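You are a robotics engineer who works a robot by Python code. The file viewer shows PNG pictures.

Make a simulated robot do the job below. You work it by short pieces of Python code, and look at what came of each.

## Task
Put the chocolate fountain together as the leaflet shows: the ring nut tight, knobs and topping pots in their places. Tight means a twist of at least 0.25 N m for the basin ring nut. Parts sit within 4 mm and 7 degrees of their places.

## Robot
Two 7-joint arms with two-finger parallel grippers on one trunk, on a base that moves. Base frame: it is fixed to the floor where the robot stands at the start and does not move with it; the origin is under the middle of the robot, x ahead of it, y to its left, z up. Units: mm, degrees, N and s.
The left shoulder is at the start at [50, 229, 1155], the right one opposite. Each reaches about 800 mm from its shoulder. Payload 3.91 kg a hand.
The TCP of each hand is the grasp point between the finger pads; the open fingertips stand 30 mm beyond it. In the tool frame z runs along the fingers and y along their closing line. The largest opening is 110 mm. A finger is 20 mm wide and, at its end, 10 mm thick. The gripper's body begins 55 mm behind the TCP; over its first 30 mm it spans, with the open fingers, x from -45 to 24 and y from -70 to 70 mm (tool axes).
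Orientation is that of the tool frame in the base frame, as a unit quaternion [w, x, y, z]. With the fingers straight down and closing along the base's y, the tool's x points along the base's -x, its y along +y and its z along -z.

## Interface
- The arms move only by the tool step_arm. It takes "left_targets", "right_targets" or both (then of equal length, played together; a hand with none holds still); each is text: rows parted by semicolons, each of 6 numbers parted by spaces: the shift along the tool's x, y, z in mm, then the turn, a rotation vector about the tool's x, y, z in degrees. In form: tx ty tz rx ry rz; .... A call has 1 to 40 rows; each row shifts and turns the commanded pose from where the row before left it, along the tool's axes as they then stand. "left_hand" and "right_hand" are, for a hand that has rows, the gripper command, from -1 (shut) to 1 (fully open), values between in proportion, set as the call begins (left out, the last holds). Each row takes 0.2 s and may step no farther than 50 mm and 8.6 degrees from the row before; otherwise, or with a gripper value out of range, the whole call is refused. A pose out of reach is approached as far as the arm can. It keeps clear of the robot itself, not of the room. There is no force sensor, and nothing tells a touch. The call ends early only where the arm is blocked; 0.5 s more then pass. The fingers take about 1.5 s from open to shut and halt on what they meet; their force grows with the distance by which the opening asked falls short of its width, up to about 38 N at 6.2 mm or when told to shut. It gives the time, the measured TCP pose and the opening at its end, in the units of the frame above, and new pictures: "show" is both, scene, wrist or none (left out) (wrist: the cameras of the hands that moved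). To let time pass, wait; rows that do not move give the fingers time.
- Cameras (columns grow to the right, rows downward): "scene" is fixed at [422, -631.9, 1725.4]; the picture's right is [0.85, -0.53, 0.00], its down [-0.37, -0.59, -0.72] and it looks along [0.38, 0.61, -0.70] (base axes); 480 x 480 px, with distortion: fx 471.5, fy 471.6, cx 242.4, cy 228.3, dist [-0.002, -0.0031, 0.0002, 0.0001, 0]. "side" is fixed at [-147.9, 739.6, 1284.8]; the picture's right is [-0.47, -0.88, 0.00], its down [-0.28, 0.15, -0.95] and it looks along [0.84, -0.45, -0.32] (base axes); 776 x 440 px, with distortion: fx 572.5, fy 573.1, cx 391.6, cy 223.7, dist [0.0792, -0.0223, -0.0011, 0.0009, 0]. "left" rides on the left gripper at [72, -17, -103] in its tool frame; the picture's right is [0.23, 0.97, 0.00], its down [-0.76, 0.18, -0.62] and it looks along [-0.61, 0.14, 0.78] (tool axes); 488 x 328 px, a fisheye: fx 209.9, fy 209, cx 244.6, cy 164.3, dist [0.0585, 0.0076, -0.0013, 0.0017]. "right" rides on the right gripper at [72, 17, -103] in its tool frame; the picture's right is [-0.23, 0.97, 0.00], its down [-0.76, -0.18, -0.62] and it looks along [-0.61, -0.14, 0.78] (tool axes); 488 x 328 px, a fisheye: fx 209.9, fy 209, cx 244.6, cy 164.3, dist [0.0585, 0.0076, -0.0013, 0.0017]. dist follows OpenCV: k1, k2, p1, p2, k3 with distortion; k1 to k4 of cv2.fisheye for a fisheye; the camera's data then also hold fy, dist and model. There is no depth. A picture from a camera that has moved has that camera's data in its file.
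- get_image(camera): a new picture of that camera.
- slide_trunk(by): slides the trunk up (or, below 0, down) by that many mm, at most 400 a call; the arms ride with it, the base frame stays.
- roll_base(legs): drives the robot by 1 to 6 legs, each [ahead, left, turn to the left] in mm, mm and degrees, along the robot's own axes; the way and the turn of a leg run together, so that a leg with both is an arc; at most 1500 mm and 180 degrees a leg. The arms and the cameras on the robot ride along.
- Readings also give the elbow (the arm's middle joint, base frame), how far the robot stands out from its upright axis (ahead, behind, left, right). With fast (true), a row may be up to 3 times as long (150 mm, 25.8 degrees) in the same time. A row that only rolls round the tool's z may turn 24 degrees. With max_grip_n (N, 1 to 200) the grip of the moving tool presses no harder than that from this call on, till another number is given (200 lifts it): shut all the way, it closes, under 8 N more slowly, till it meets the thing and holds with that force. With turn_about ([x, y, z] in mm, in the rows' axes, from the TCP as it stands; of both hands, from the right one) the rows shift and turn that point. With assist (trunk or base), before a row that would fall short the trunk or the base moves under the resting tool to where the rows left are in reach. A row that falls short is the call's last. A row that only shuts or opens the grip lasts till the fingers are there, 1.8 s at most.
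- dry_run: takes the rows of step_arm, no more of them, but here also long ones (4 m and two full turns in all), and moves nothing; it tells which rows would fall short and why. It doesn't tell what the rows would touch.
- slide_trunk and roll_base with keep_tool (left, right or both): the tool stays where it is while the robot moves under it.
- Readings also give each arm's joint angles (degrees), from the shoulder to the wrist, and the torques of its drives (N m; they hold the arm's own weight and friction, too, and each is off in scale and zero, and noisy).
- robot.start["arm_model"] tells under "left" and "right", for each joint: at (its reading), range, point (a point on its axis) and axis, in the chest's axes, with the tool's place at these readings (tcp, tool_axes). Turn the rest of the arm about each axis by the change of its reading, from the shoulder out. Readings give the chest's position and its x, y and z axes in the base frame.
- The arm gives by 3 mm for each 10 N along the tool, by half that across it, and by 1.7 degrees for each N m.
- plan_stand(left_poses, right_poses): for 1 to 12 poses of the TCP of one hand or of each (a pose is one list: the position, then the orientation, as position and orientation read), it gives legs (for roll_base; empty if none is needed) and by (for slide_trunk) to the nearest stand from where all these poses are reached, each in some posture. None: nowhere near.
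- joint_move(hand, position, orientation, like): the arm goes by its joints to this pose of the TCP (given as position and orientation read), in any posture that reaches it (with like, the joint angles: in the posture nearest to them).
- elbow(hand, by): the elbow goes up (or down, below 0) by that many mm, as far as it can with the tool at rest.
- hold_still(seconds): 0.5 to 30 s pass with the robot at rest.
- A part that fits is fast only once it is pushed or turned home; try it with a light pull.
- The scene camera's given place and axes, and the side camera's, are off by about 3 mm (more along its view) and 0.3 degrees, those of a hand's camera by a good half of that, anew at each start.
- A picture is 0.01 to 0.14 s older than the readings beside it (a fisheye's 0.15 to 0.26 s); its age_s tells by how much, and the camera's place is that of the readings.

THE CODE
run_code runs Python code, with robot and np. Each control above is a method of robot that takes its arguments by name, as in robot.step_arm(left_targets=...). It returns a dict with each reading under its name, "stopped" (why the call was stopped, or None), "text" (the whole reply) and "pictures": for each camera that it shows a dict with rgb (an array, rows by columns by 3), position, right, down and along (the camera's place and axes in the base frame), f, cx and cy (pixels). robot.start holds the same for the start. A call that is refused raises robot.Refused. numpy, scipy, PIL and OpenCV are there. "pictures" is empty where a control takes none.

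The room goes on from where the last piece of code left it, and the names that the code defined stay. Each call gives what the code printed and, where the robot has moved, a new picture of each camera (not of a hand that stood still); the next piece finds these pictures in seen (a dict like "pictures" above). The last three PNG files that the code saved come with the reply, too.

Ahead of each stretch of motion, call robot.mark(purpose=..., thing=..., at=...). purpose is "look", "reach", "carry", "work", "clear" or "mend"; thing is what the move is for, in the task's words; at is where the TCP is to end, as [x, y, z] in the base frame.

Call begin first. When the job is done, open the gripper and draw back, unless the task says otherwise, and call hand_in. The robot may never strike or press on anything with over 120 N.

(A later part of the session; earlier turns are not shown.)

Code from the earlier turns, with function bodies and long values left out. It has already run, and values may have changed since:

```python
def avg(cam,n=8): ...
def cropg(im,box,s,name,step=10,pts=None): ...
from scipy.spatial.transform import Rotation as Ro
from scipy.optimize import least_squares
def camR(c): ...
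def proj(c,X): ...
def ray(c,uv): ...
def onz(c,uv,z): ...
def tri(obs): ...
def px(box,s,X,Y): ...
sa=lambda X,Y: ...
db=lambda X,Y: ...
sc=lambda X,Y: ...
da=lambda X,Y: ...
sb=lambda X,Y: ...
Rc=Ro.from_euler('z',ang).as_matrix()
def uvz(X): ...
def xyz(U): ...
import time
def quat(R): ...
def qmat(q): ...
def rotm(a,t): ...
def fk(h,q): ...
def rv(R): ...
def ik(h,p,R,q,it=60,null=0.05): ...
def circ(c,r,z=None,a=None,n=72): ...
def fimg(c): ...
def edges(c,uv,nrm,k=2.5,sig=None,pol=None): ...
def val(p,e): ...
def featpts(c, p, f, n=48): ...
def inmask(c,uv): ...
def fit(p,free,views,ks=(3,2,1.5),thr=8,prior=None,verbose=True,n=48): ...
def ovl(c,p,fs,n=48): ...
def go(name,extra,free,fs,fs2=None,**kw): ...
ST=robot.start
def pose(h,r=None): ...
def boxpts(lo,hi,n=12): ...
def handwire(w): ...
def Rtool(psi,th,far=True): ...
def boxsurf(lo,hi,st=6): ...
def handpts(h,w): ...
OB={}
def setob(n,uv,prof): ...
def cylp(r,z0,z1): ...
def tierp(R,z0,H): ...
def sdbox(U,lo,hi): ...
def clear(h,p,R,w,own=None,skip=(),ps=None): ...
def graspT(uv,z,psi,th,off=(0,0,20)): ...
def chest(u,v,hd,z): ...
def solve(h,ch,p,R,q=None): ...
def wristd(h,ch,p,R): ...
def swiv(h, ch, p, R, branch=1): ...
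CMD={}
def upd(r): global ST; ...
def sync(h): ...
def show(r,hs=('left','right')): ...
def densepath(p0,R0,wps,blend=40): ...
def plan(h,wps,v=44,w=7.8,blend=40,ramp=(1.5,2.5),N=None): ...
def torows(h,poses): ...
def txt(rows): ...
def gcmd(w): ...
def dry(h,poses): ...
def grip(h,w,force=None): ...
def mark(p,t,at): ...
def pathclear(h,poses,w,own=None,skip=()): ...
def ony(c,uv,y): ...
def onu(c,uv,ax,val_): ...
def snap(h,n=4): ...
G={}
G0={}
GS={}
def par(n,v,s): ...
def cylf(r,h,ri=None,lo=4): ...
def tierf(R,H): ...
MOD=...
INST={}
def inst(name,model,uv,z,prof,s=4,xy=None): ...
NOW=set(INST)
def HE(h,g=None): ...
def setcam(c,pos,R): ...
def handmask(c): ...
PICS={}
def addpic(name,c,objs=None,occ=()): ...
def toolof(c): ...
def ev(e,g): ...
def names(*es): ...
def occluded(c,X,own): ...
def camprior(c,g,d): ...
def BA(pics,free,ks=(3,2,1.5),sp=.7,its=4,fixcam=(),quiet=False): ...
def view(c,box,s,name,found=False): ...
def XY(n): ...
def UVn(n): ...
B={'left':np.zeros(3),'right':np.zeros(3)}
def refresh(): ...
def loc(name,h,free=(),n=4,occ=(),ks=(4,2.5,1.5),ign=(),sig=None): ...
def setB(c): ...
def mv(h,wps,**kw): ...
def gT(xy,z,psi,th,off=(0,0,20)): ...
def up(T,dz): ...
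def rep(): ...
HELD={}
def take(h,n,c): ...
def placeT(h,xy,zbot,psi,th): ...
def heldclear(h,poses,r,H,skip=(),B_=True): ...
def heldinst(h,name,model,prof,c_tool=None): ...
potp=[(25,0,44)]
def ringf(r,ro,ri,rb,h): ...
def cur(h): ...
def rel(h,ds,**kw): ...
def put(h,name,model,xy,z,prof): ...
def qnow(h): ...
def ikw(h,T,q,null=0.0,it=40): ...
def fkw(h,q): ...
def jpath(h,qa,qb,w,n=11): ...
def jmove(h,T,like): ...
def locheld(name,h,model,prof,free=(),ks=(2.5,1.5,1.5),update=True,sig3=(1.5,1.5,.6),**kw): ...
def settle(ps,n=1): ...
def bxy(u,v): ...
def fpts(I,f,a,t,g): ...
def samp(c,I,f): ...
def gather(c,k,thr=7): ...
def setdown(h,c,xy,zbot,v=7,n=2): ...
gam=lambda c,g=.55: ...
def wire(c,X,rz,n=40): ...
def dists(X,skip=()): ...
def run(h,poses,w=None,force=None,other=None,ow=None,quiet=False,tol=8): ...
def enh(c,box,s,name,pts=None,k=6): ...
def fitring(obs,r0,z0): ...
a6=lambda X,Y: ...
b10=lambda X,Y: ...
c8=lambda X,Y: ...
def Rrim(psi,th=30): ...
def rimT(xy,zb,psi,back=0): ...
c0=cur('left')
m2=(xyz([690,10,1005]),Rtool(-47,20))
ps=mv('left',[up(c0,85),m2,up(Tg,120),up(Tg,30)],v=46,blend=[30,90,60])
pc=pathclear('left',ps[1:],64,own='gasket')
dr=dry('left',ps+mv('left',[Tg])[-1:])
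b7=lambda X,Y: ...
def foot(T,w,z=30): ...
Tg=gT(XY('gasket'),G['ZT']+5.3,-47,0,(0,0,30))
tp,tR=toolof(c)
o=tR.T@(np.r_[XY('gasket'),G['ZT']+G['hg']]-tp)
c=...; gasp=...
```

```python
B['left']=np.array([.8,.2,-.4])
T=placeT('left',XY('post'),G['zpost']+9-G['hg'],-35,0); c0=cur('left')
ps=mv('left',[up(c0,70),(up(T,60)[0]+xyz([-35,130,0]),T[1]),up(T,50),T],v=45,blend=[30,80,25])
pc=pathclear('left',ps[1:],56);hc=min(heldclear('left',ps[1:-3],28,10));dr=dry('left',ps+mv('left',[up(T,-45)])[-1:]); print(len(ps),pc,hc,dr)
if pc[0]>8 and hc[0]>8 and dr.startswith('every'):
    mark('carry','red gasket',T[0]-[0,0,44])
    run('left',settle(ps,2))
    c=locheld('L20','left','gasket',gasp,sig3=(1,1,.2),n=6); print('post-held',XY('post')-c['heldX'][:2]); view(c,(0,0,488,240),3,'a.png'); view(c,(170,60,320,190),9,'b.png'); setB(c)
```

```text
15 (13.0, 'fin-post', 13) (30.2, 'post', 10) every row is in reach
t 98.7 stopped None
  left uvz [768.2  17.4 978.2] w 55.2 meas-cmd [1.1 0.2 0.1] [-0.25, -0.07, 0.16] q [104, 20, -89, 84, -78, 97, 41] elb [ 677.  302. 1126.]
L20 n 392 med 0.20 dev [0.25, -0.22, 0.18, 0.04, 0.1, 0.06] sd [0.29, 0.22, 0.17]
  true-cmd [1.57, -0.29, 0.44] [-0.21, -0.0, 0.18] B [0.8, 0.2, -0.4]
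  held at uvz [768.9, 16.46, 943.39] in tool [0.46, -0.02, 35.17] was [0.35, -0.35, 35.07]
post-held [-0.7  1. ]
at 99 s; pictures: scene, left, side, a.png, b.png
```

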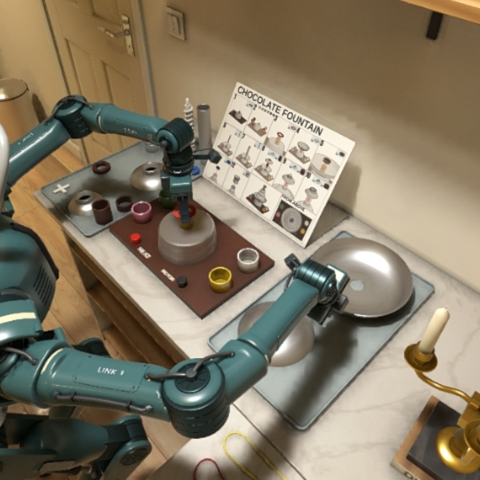

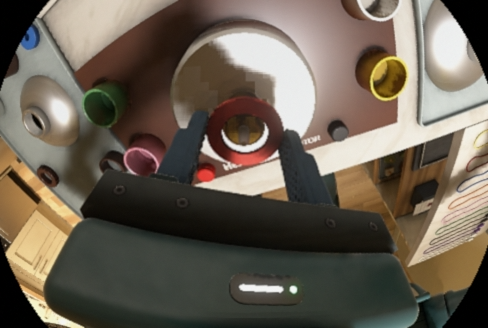

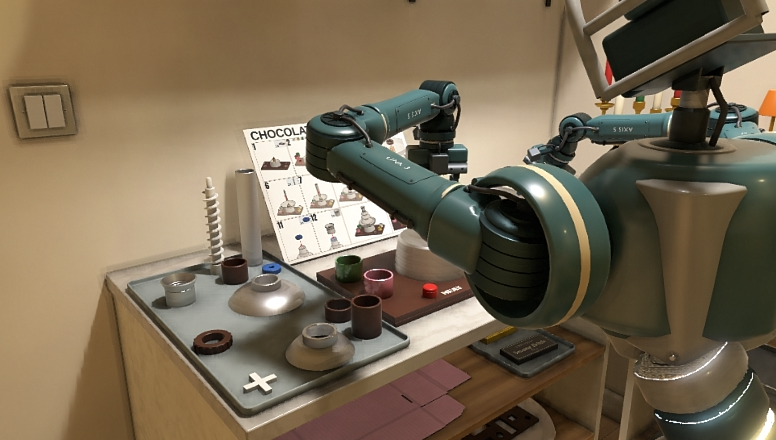

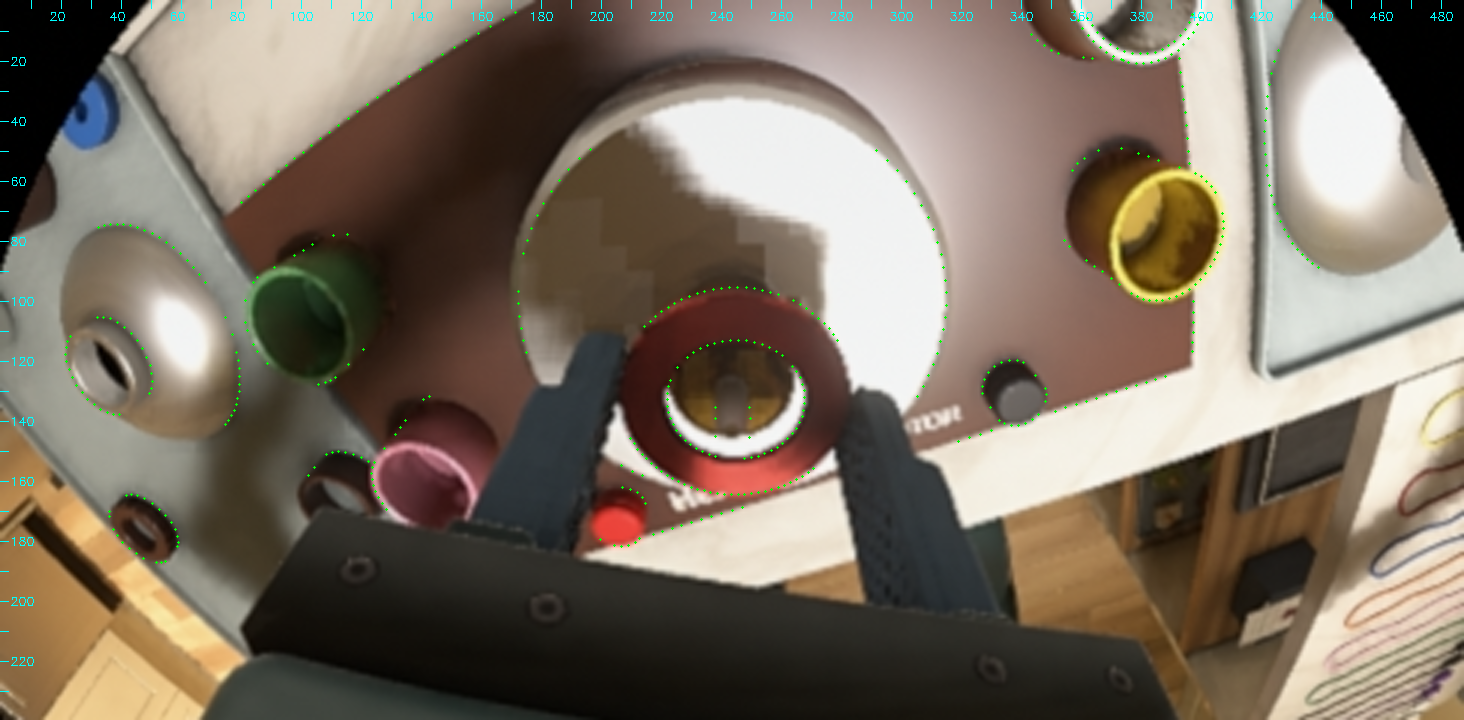

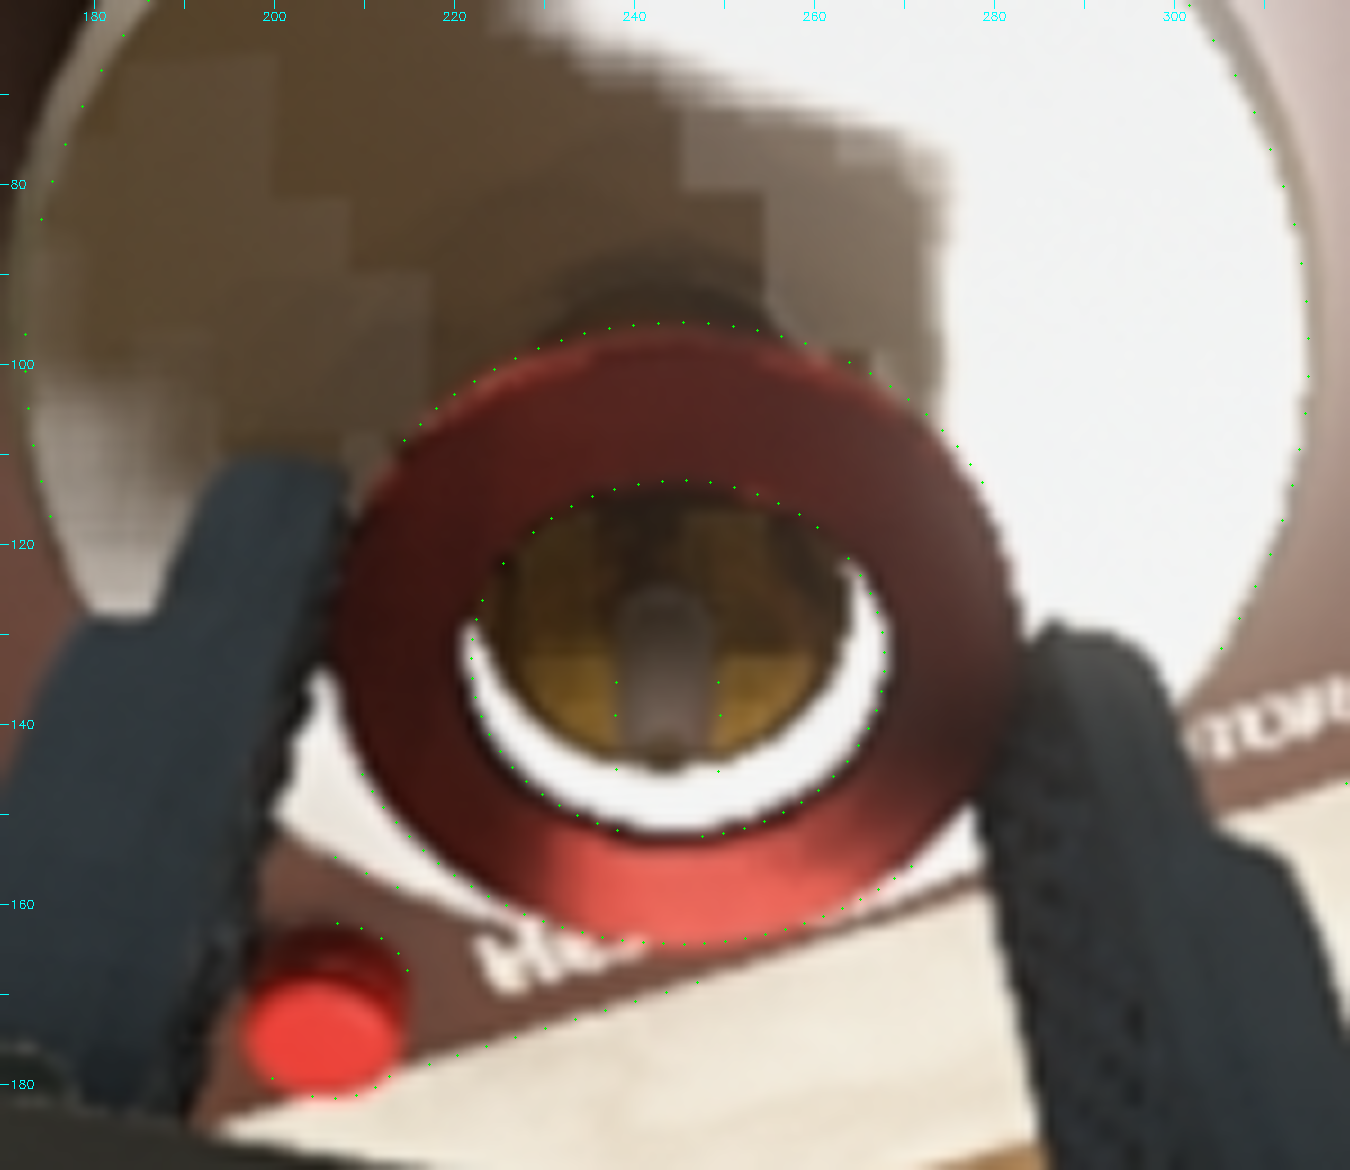

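```python
par('Rhou3',66.5,2); MOD['hous']=[('in','Rhou3','zhou'),('near','Rhou2','ZB')]
for k in ('greenP','whiteP','yellowP'): par(k+'_z',G['ZB']-8.6,1.); INST[k]['z']=k+'_z'
MOD['potP']=MOD['pot'][:3]
for k in ('greenP','whiteP','yellowP','pinkP'): INST[k]['m']='potP'
PICS['L11']['ign']={'HL11'}
t0=time.time(); sd=BA(list(PICS),list(G),ks=(2.5,1.5),its=3,quiet=True); rep(); print(time.time()-t0)
for k,h_ in (('greenP','hG'),('whiteP','hW'),('yellowP','hY'),('pinkP','hP')): print(k,XY(k)-XY(h_),round(G[k+'_z']-G['ZB'],1))
print(XY('redP')-XY('pinH'),XY('blackP')-XY('pinM'))
c=PICS['L20']; c['heldX']=np.array([G['HL20'+a] for a in('_x','_y','_z')]); print(XY('post')-c['heldX'][:2],c['heldX'][2]); refresh()
```

```text
{'ZT': 822.8, 'ZB': 837.6, 'rp': 25.7, 'rpi': 22.9, 'hp': 44.5, 'rs': 24.1, 'rsi': 20.7, 'rc': 25.5, 'rci': 21.1, 'hc': 14.2, 'rh': 26.8, 'rk': 12.7, 'hk': 15.8, 'rt': 20.0, 'ht': 195.0, 'rpost': 15.8, 'zpost': 943.3, 'zhou': 903.0, 'Rhou': 67.0, 'Rhou2': 77.8, 'rn': 27.4, 'rni': 16.0, 'hn': 12.1, 'rb': 18.9, 'hb': 8.0, 'rg': 27.9, 'rgi': 16.2, 'hg': 9.3, 'Rbas': 121.8, 'hbas': 43.6, 'rbh': 16.2, 'RL': 85.8, 'RM': 67.9, 'RS': 52.0, 'HL': 42.8, 'HM': 38.8, 'HS': 34.9, 'hL': 54.6, 'hM': 36.4, 'hS': 22.0, 'rcr': 24.1, 'Rcr': 28.3, 'hcr': 43.7, 'rpin': 2.6, 'zpin': 848.6, 'rsh': 4.0, 'zsh': 964.5, 'rpo': 26.0, 'rpb': 25.7, 'rso': 24.0, 'rsb': 24.3, 'rco': 25.3, 'rcb': 25.8, 'dh': 9.5, 'byaw': -0.3, 'hu0': -29.9, 'hu1': 59.9, 'hv': 162.0, 'pu': -95.9, 'pv': 98.0, 'bu0': -119.7, 'bu1': 120.0, 'bv': 198.1, 'rkt': 10.7, 'hkt': 17.8, 'Rhou3': 66.0}
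{'heleft0': 1.5, 'heleft3': 0.03, 'heleft1': -0.29, 'heleft4': 0.13, 'heleft2': -1.04, 'heleft5': -0.01, 'heright0': 1.1, 'heright3': 0.04, 'heright1': 0.69, 'heright4': -0.21, 'heright2': 2.72, 'heright5': 0.01}
{'auger': [1043.5, 347.3], 'basin': [987.2, -363.7], 'blackP': [672.0, -80.1], 'blue': [982.2, 262.2], 'board': [0.0, 0.0], 'crown': [961.4, 450.1], 'greenP': [828.7, 179.7], 'hous': [768.5, 17.6], 'nut': [780.0, 469.3], 'pinkP': [738.6, 179.4], 'post': [768.5, 17.6], 'redP': [673.1, 116.7], 'shaft': [768.5, 17.6], 'spL': [663.7, 263.0], 'spM': [987.6, 336.6], 'spS': [735.0, 267.4], 'tierL': [747.2, -321.0], 'tierM': [872.8, 329.6], 'tierS': [660.3, 353.0], 'tube': [1044.1, 272.1], 'whiteP': [828.1, -145.1], 'yellowP': [738.9, -142.8]}
9.728642463684082
greenP [-0.2  0.2] -10.9
whiteP [ 0.2 -0.5] -8.1
yellowP [0.4 1.6] -9.3
pinkP [-0.3 -0.4] -8.3
[0.1 0.9] [-0.3 -0.1]
[0.  0.8] 943.4390651505154
at 99 s; pictures: none, as the robot has not moved
```

```python
tp,tR=toolof(c); setB(c); HELD['left']['o']=tR.T@(c['heldX']-tp)
d=XY('post')-c['heldX'][:2]+[-.15,.05]; dz=G['zhou']+1.0-(tp[2]-30); print(d,dz)
ps=rel('left',[[*d,-3],[*d,dz]],v=8,blend=2,ramp=(3,2))
run('left',settle(ps,1))
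c=locheld('L21','left','gasket',gasp,sig3=(1,1,1),update=False); print('post-held',XY('post')-c['heldX'][:2],'gasket top',c['heldX'][2]+G['hg']-G['zhou']); view(c,(130,30,370,200),6,'a.png')
```

```text
[-0.1  0.9] -44.924173106499666
t 101.3 stopped None
  left uvz [767.3  17.9 935.8] w 54.9 meas-cmd [ 0.2 -0.3  2.6] [-0.02, -0.11, 0.16] q [100, 21, -91, 86, -81, 93, 42] elb [ 682.  308. 1104.]
L21 n 559 med 0.20 dev [0.36, -0.68, -0.75, 0.01, -0.09, -0.08] sd [0.18, 0.11, 0.1]
  true-cmd [1.44, -0.45, 1.82] [0.01, -0.17, 0.07] B [1.24, -0.14, 0.83]
  held at uvz [768.84, 17.42, 899.42] in tool [0.3, -0.07, 35.6] was [0.04, -0.0, 35.51]
post-held [-0.4  0.1] gasket top 5.646522139455783
at 101 s; pictures: scene, left, side, a.png
```

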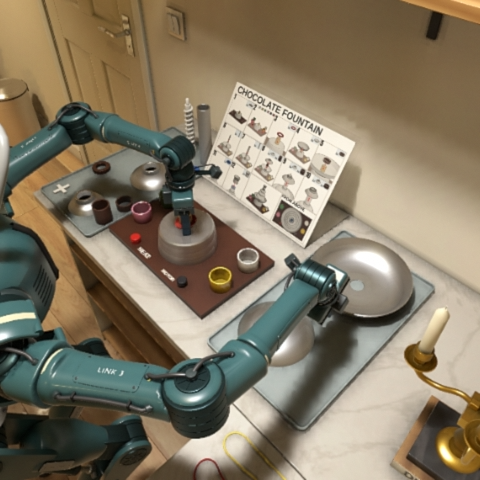

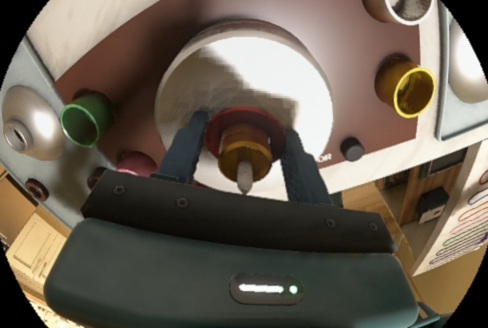

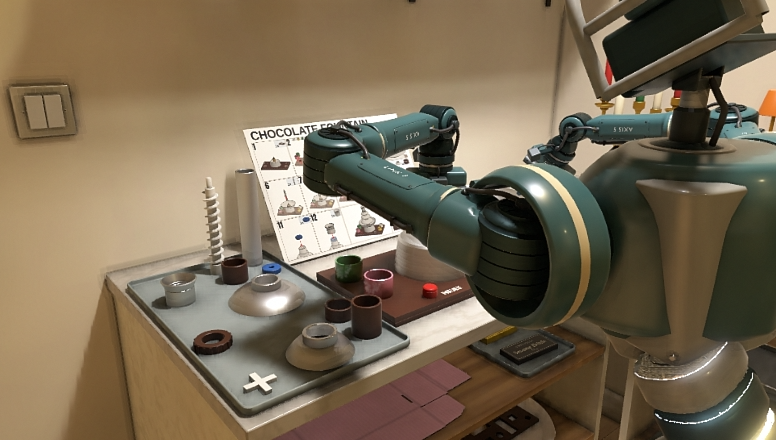

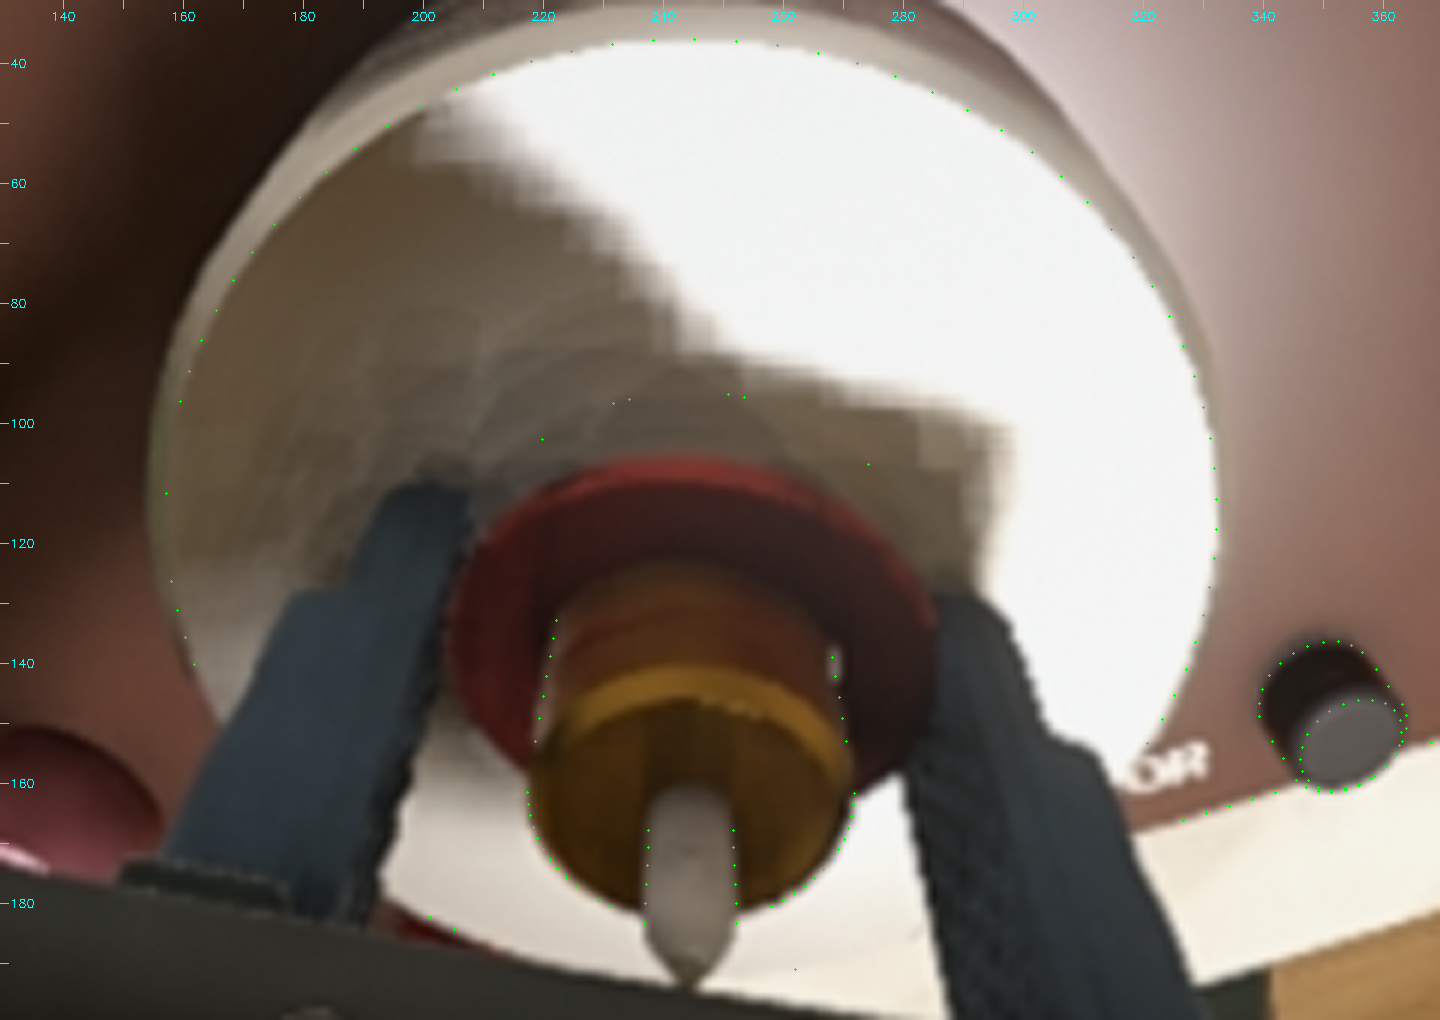

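```python
cropg(gam(c,.6),(195,95,295,185),13,'a.png')
def fitcirc(c,groups,X0,R0,sig=(3,3,20,20,20)):
    # groups: list of (radius, dz, pixel list); pose = centre + two tilts about base x,y
    def mk(x,r,dz,n=1500): return circ([0,0,dz],r,n=n)@(Ro.from_rotvec(np.radians([x[3],x[4],0])).as_matrix()@R0).T+X0+x[:3]
    def res(x):
        o=[]
        for r,dz,pts in groups:
            U=proj(c,mk(x,r,dz)); 
            for p_ in pts:
                i=np.linalg.norm(U-np.array(p_),axis=1).argmin(); t=U[(i+1)%len(U)]-U[i-1]; t/=np.linalg.norm(t); o.append((U[i]-np.array(p_))@[t[1],-t[0]])
        return np.r_[o,x/np.array(sig)*.3]
    s=least_squares(res,np.zeros(5)+1e-3,diff_step=None,x_scale=1); return s.x,s.fun,mk
a6b=lambda X,Y:px((130,30),6,X,Y)
x,f,mk=fitcirc(c,[(27.9,0,[a6b(685,477),a6b(560,505),a6b(810,505),a6b(445,650),a6b(470,730),a6b(515,785),a6b(939,660),a6b(900,765)]),(16.3,0,[a6b(690,562),a6b(600,590),a6b(780,585),a6b(541,680),a6b(842,665)])],np.r_[XY('post'),915],np.eye(3))
print(x,f.round(1),'tool x',toolof(c)[1][:,0])
```

```text
[ -0.7  -0.    5.1  -3.4 -10.8] [-0.3 -0.5 -1.  -0.2 -0.5  0.4 -0.5  0.4  1.1  0.1  0.9  1.1  0.8 -0.1 -0.   0.1 -0.1 -0.2] tool x [ 0.9 -0.4  0. ]
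at 101 s; pictures: a.png
```

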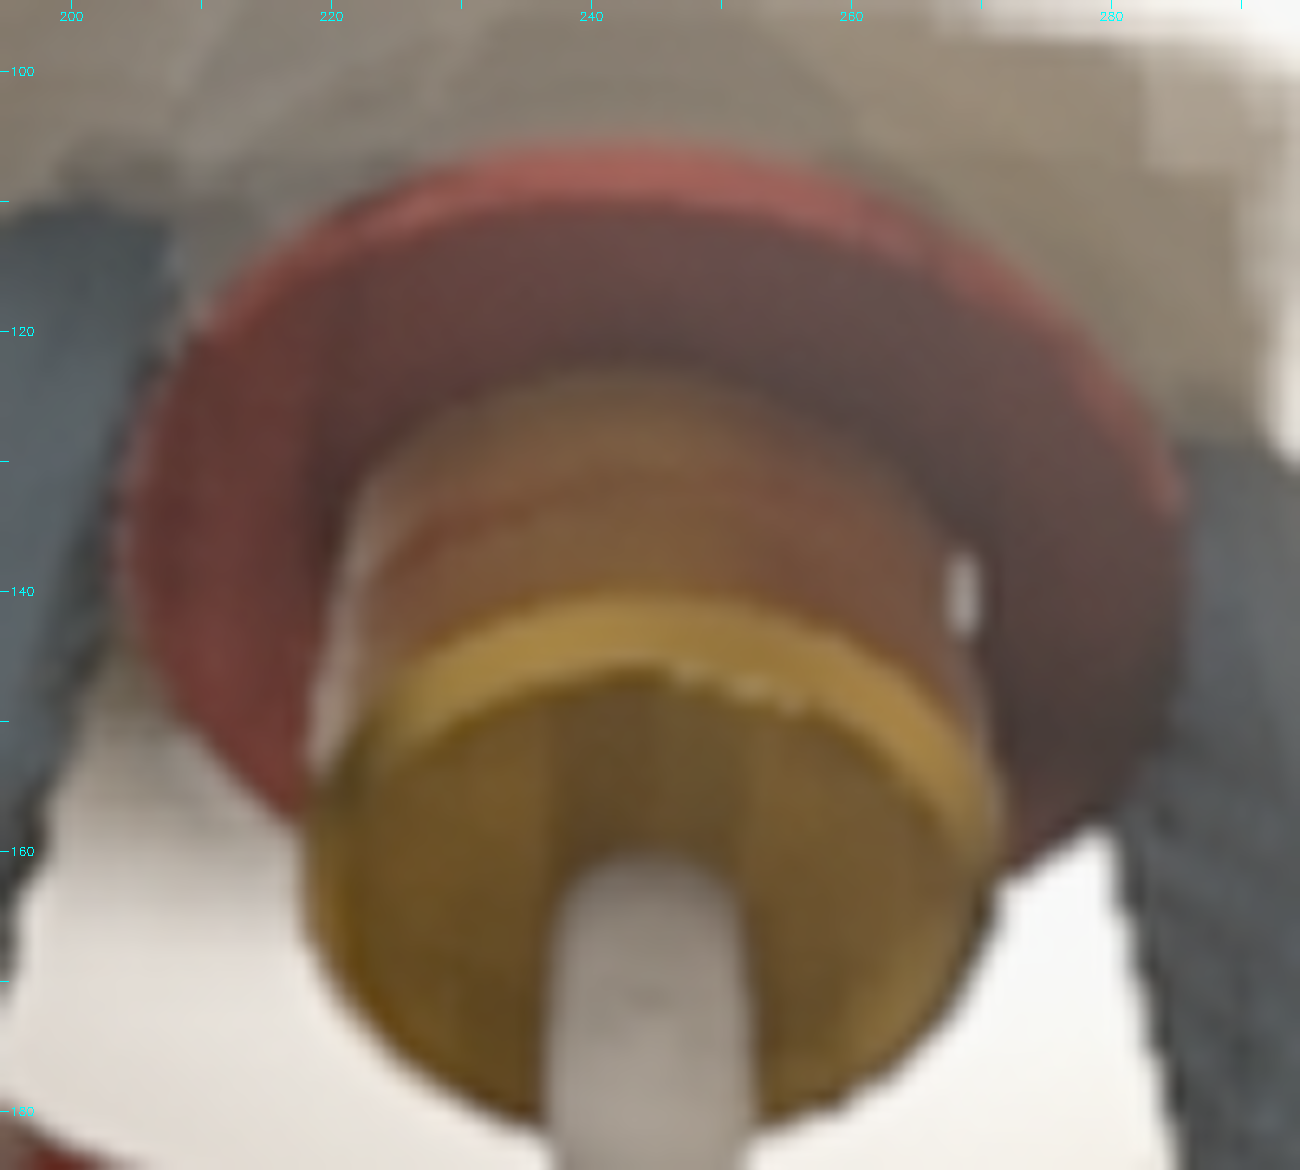

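```python
mark('clear','red gasket',cur('left')[0]+[0,0,80])
run('left',[CMD['left']]*3,w=68)
HELD.pop('left')
c=loc('L22','left',ign=['post']); cropg(gam(c,.6),(175,75,315,200),9,'a.png',pts=wire(c,np.r_[XY('post'),G['zhou']],[(27.9,3),(27.9,0),(16.3,3)],n=60))
```

```text
t 102.3 stopped None
  left uvz [766.   17.6 935. ] w 67.7 meas-cmd [-1.  -0.8  1.8] [-0.02, -0.11, 0.16] q [100, 21, -91, 86, -81, 93, 42] elb [ 682.  308. 1104.]
L22 n 518 med 0.20 dev [0.51, 0.43, 0.33, 0.01, -0.03, -0.06] sd [0.19, 0.13, 0.11]
  true-cmd [0.28, -0.67, 1.68] [-0.02, -0.12, 0.04] B [1.24, -0.14, 0.83]
at 102 s; pictures: scene, left, side, a.png
```

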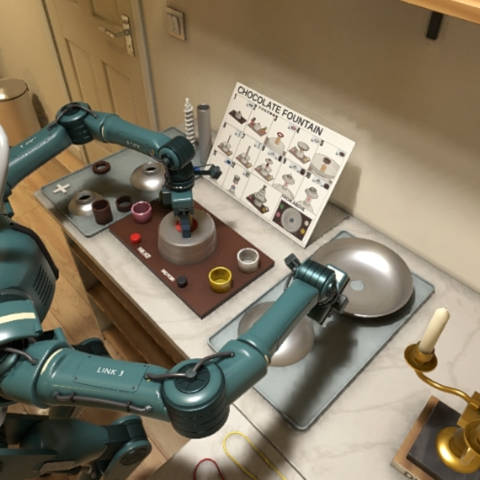

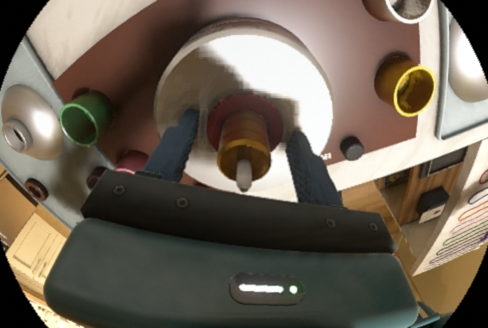

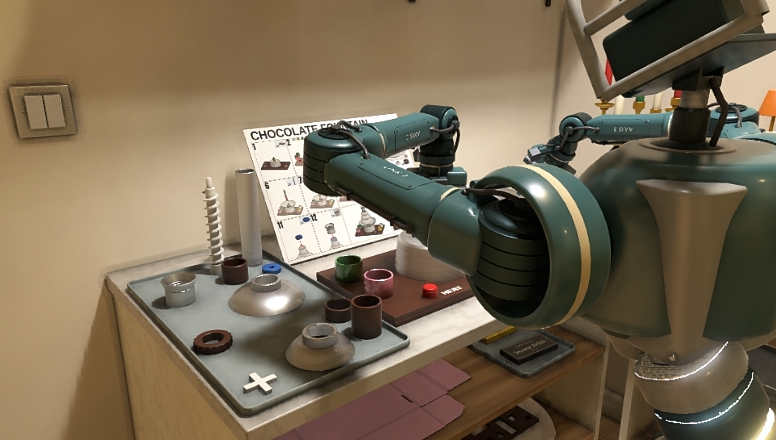

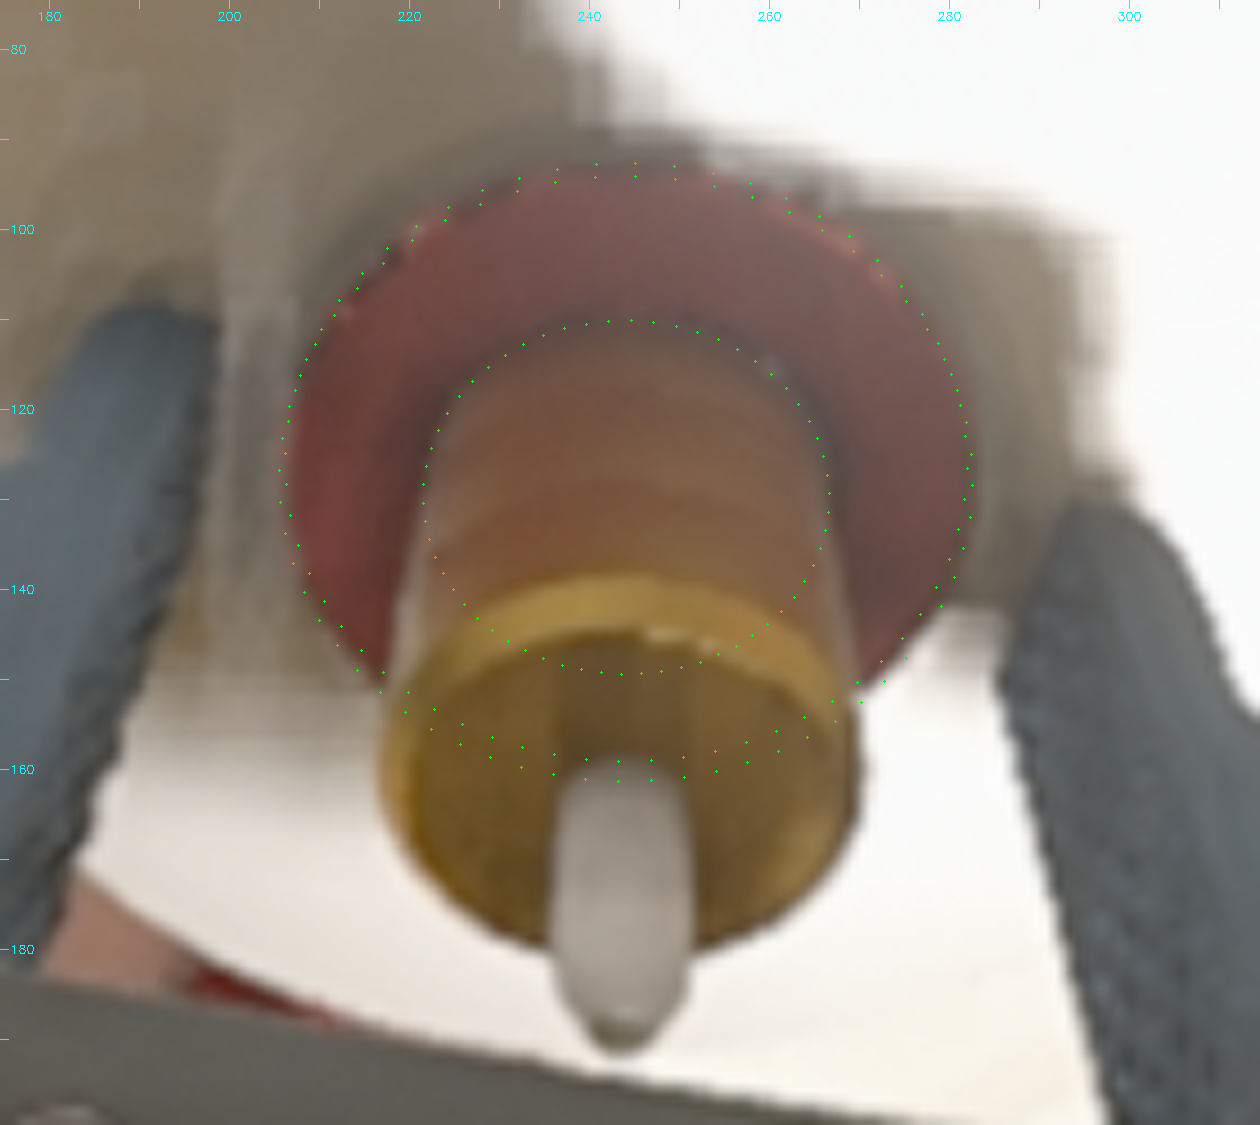

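```python
B['left']=np.array([.7,.3,0.])
par('gasketP_z',G['zhou']+3-G['hg'],1); put('left','gasketP','gasket',XY('post'),'gasketP_z',[])
MOD['post']=[('far','rpost','zpost-2'),('sil','rpost','zhou+8','zpost-5'),('in','rpt','zpost'),('near','rpost','zpost-2')]; par('rpt',13.8,1); G['zpost']=G0['zpost']=945;GS['zpost']=1.5
MOD['shaft']=[('sil','rsh','zpost+3','zsh-5')]
BA(['L21','L22','L20','L10','R2','R11','R5','R17'],['rpt','zpost','rpost','rsh','gasketP_z'],ks=(2.5,1.5),quiet=True); print({k:round(G[k],2) for k in('rpt','zpost','rpost','rsh','zhou')},G['gasketP_z']+G['hg'])
view(PICS['L22'],(175,75,315,200),9,'b.png')
Tn=gT(XY('nut'),G['ZT']+2.5,88,0,(0,0,30)); c0=cur('left')
ps=mv('left',[up(c0,78),up(Tn,130),up(Tn,35)],v=45,w=8.4,blend=[22,60])
pc=pathclear('left',ps[1:],68,own='nut');dr=dry('left',ps+mv('left',[Tn])[-1:]); print(len(ps),pc,dr,clear('left',*Tn,66,own='nut'))
print([clear('left',p,R,68) for p,R in ps[:8]])
```

```text
{'rpt': np.float64(13.79), 'zpost': np.float64(945.02), 'rpost': np.float64(15.77), 'rsh': np.float64(4.08), 'zhou': np.float64(903.02)} 906.024081110897
Traceback (most recent call last):
  File "code72", line 10, in <module>
    pc=pathclear('left',ps[1:],68,own='nut');dr=dry('left',ps+mv('left',[Tn])[-1:]); print(len(ps),pc,dr,clear('left',*Tn,66,own='nut'))
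  File "code13", line 71, in pathclear
    o=[clear(h,p,R,w,own=own,skip=skip) for p,R in poses]; i=int(np.argmin([a[0] for a in o])); return round(o[i][0],1),o[i][1],i
       ~~~~~^^^^^^^^^^^^^^^^^^^^^^^^^^^
  File "code10", line 51, in clear
    out=[(float(v.min()),'fin-'+k) for k,v in a.items()]+[(float(v.min()),'body-'+k) for k,v in b.items()]
                ^^^^^
AttributeError: 'float' object has no attribute 'min'
at 102 s; pictures: b.png
```

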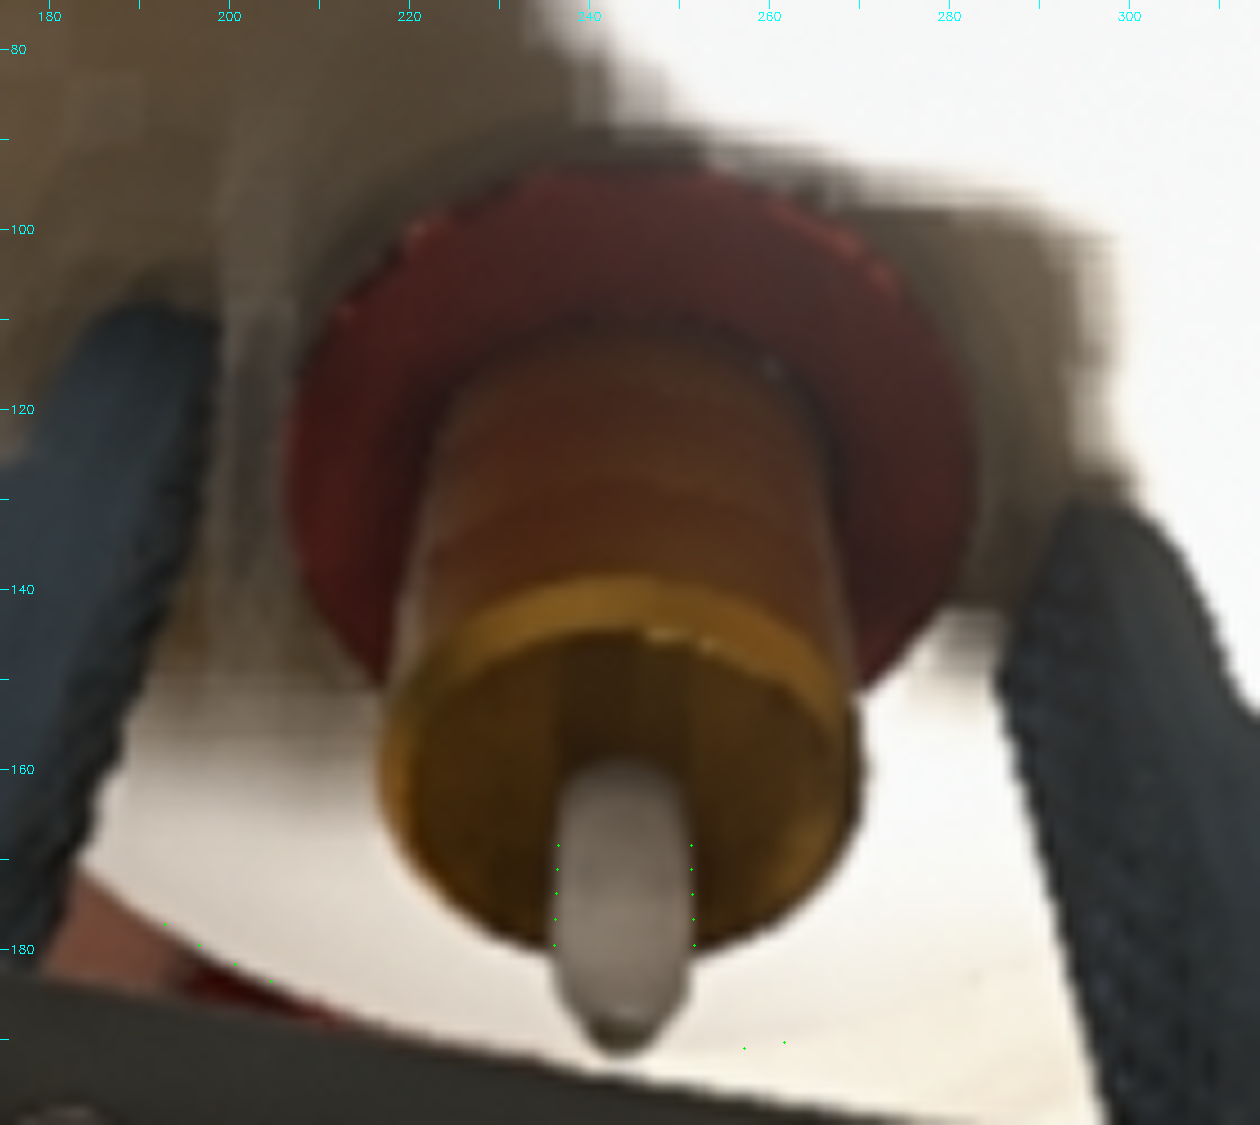

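```python
OB.pop('gasketP'); PICS['L22']['ign']=set(); PICS['L22']['objs'].add('gasketP'); PICS['L21']['ign']={'HL21'}
BA(['L21','L22','L20','L10','R2','R11','R5','R17'],['rpt','zpost','rpost','rsh','gasketP_z'],ks=(2.5,1.5),quiet=True); print({k:round(G[k],2) for k in('rpt','zpost','rpost','rsh','zhou')},G['gasketP_z']+G['hg'])
pc=pathclear('left',ps[1:],68,own='nut');dr=dry('left',ps+mv('left',[Tn])[-1:]); print(len(ps),pc,dr,clear('left',*Tn,66,own='nut'))
print([clear('left',p,R,68) for p,R in ps[:8]])
if pc[0]>6 and dr.startswith('every'):
    mark('reach','basin ring nut',Tn[0]); run('left',settle(ps))
    c=loc('L23','left',free=['nut_x','nut_y']); view(c,(0,0,488,240),3,'a.png'); cropg(gam(c,.7),(195,65,295,165),12,'b.png')
```

```text
{'rpt': np.float64(13.8), 'zpost': np.float64(945.07), 'rpost': np.float64(15.8), 'rsh': np.float64(4.08), 'zhou': np.float64(903.02)} 905.655272504926
21 (12.7, 'fin-post', 2) every row is in reach (16.254597463482696, 'fin-rim')
[(12.818035814779819, 'fin-post'), (24.418345386954655, 'fin-post'), (18.87816287815904, 'fin-post'), (12.693681846538107, 'fin-post'), (28.99935568949607, 'fin-post'), (56.43338273423751, 'fin-post'), (71.2138601535493, 'fin-post'), (82.73928847574129, 'fin-post')]
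t 107.1 stopped None
  left uvz [780.4 469.  890.9] w 67.9 meas-cmd [1.2 0.1 0.6] [-0.17, 0.15, -0.06] q [98, 83, -95, 93, -89, 93, 110] elb [ 498.  561. 1064.]
L23 n 189 med 0.29 dev [-0.16, 0.31, -0.18, 0.05, -0.09, -0.05] sd [0.5, 0.36, 0.35]
  true-cmd [1.09, 0.69, 0.34] [-0.09, 0.03, -0.06] B [0.7, 0.3, 0.0]
at 107 s; pictures: scene, left, side, a.png, b.png
```

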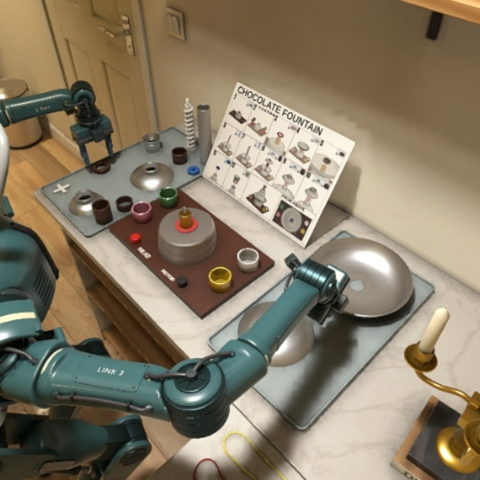

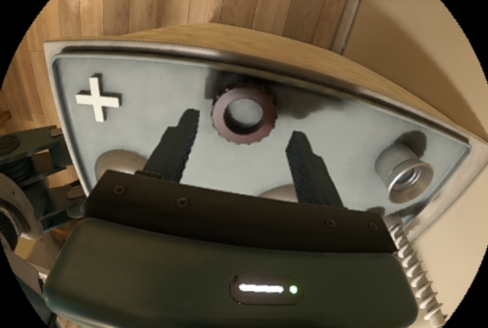

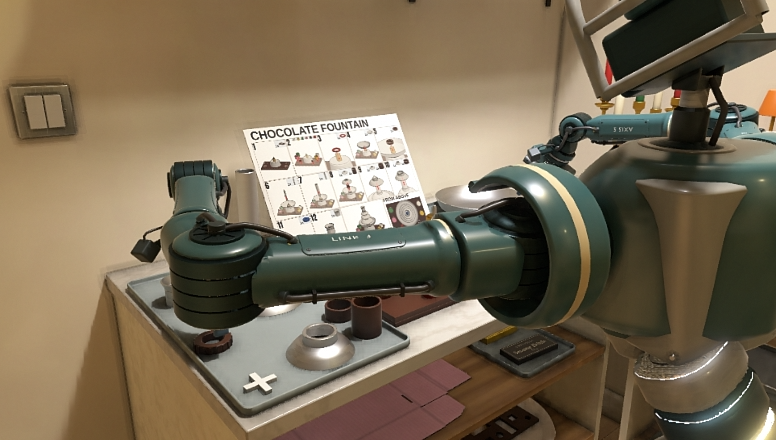

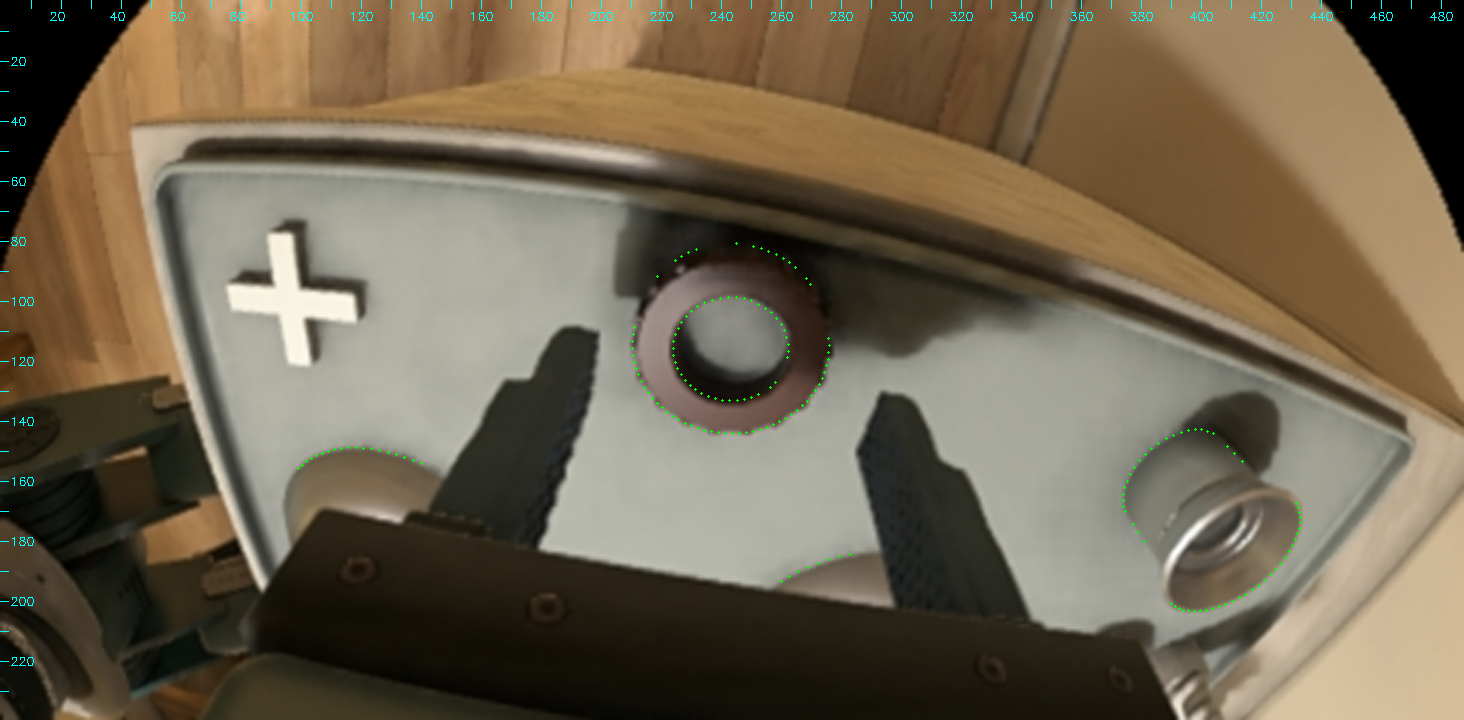

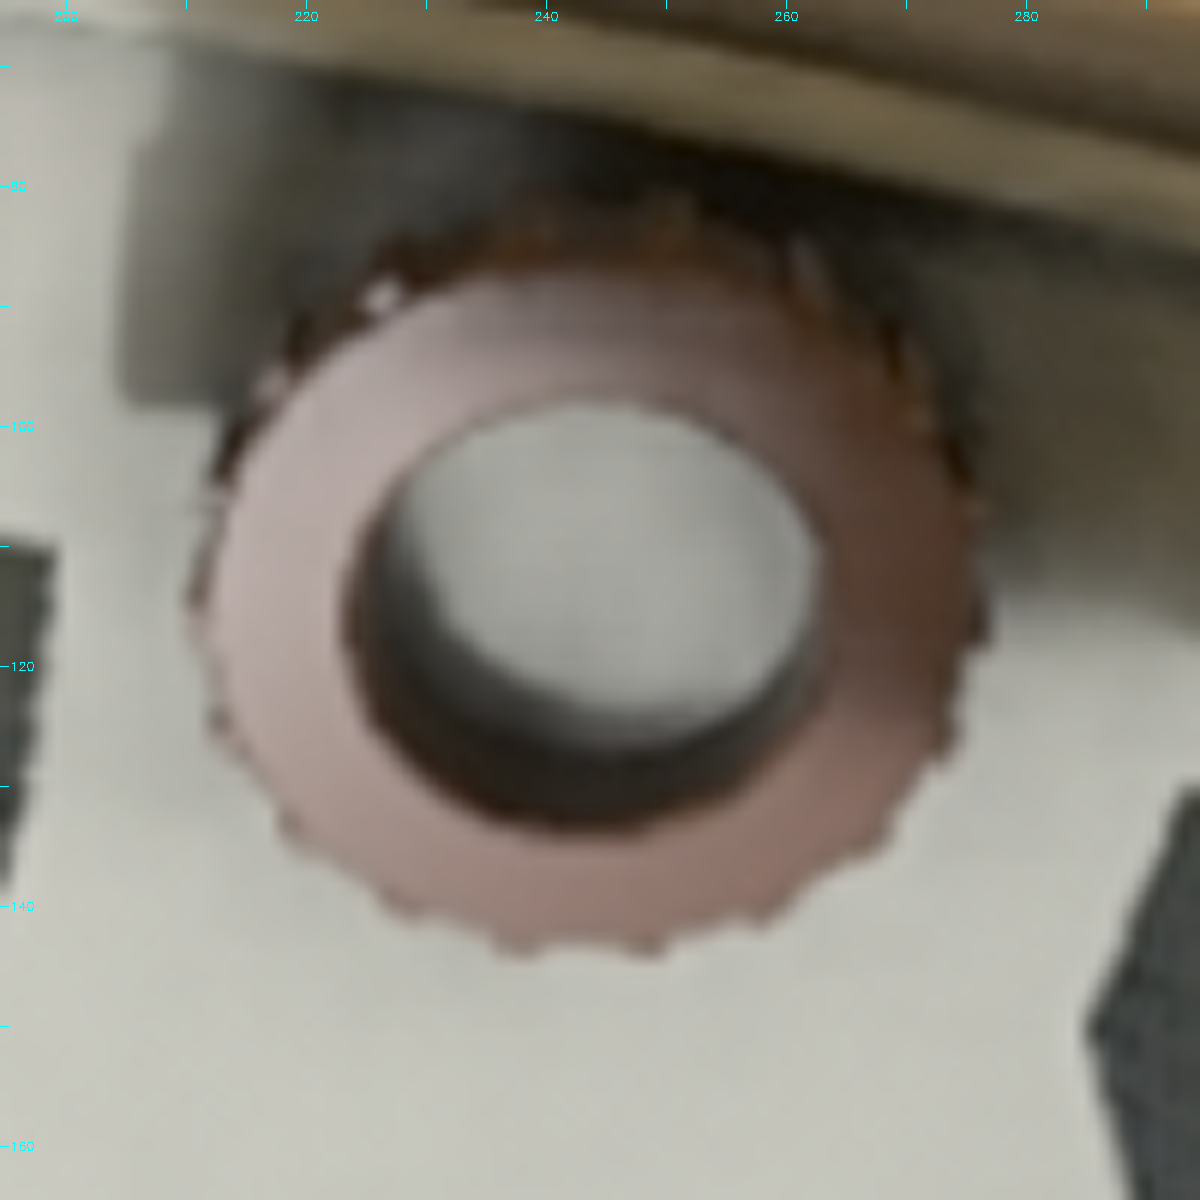

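```python
c=loc('R22','right',free=['basin_x','basin_y']); setB(c); refresh(); print(UVn('basin'))
Tb=rimT(XY('basin'),G['ZT'],8)
mark('reach','basin',Tb[0])
run('right',settle(mv('right',[Tb],v=14,ramp=(1.5,2))),w=18)
c=loc('R23','right',free=['basin_x','basin_y']); tp,tR=toolof(c); setB(c)
print('rim in tool',tR.T@(Tb[0]+4*Tb[1][:,2]-tp), UVn('basin'), ST['right_joint torques']); view(c,(0,0,488,240),3,'a.png')
```

```text
R22 n 314 med 0.20 dev [-1.42, -0.38, -1.21, 0.02, 0.07, 0.04] sd [0.16, 0.21, 0.17]
  true-cmd [-0.79, 0.53, -1.45] [0.17, 0.01, -0.06] B [-0.5, 0.3, -0.6]
[ 986.6 -363.1]
t 108.6 stopped None
  right uvz [ 867.4 -382.1  870.8] w 17.9 meas-cmd [ 1.9 -0.8 -0.4] [0.3, 0.2, -0.08] q [97, 44, -108, 65, -80, 51, -90] elb [ 475. -422. 1079.]
R23 n 204 med 0.17 dev [-1.61, 0.82, -0.76, -0.03, 0.04, -0.02] sd [0.17, 0.21, 0.19]
  true-cmd [-0.85, -0.04, -0.71] [0.2, 0.12, -0.1] B [-0.79, 0.53, -1.45]
rim in tool [ 0.5 -0.2  4.8] [ 986.  -363.2] [16.36, -0.89, 6.32, -1.01, 0.21, -0.52, -0.25]
at 109 s; pictures: scene, right, side, a.png
```

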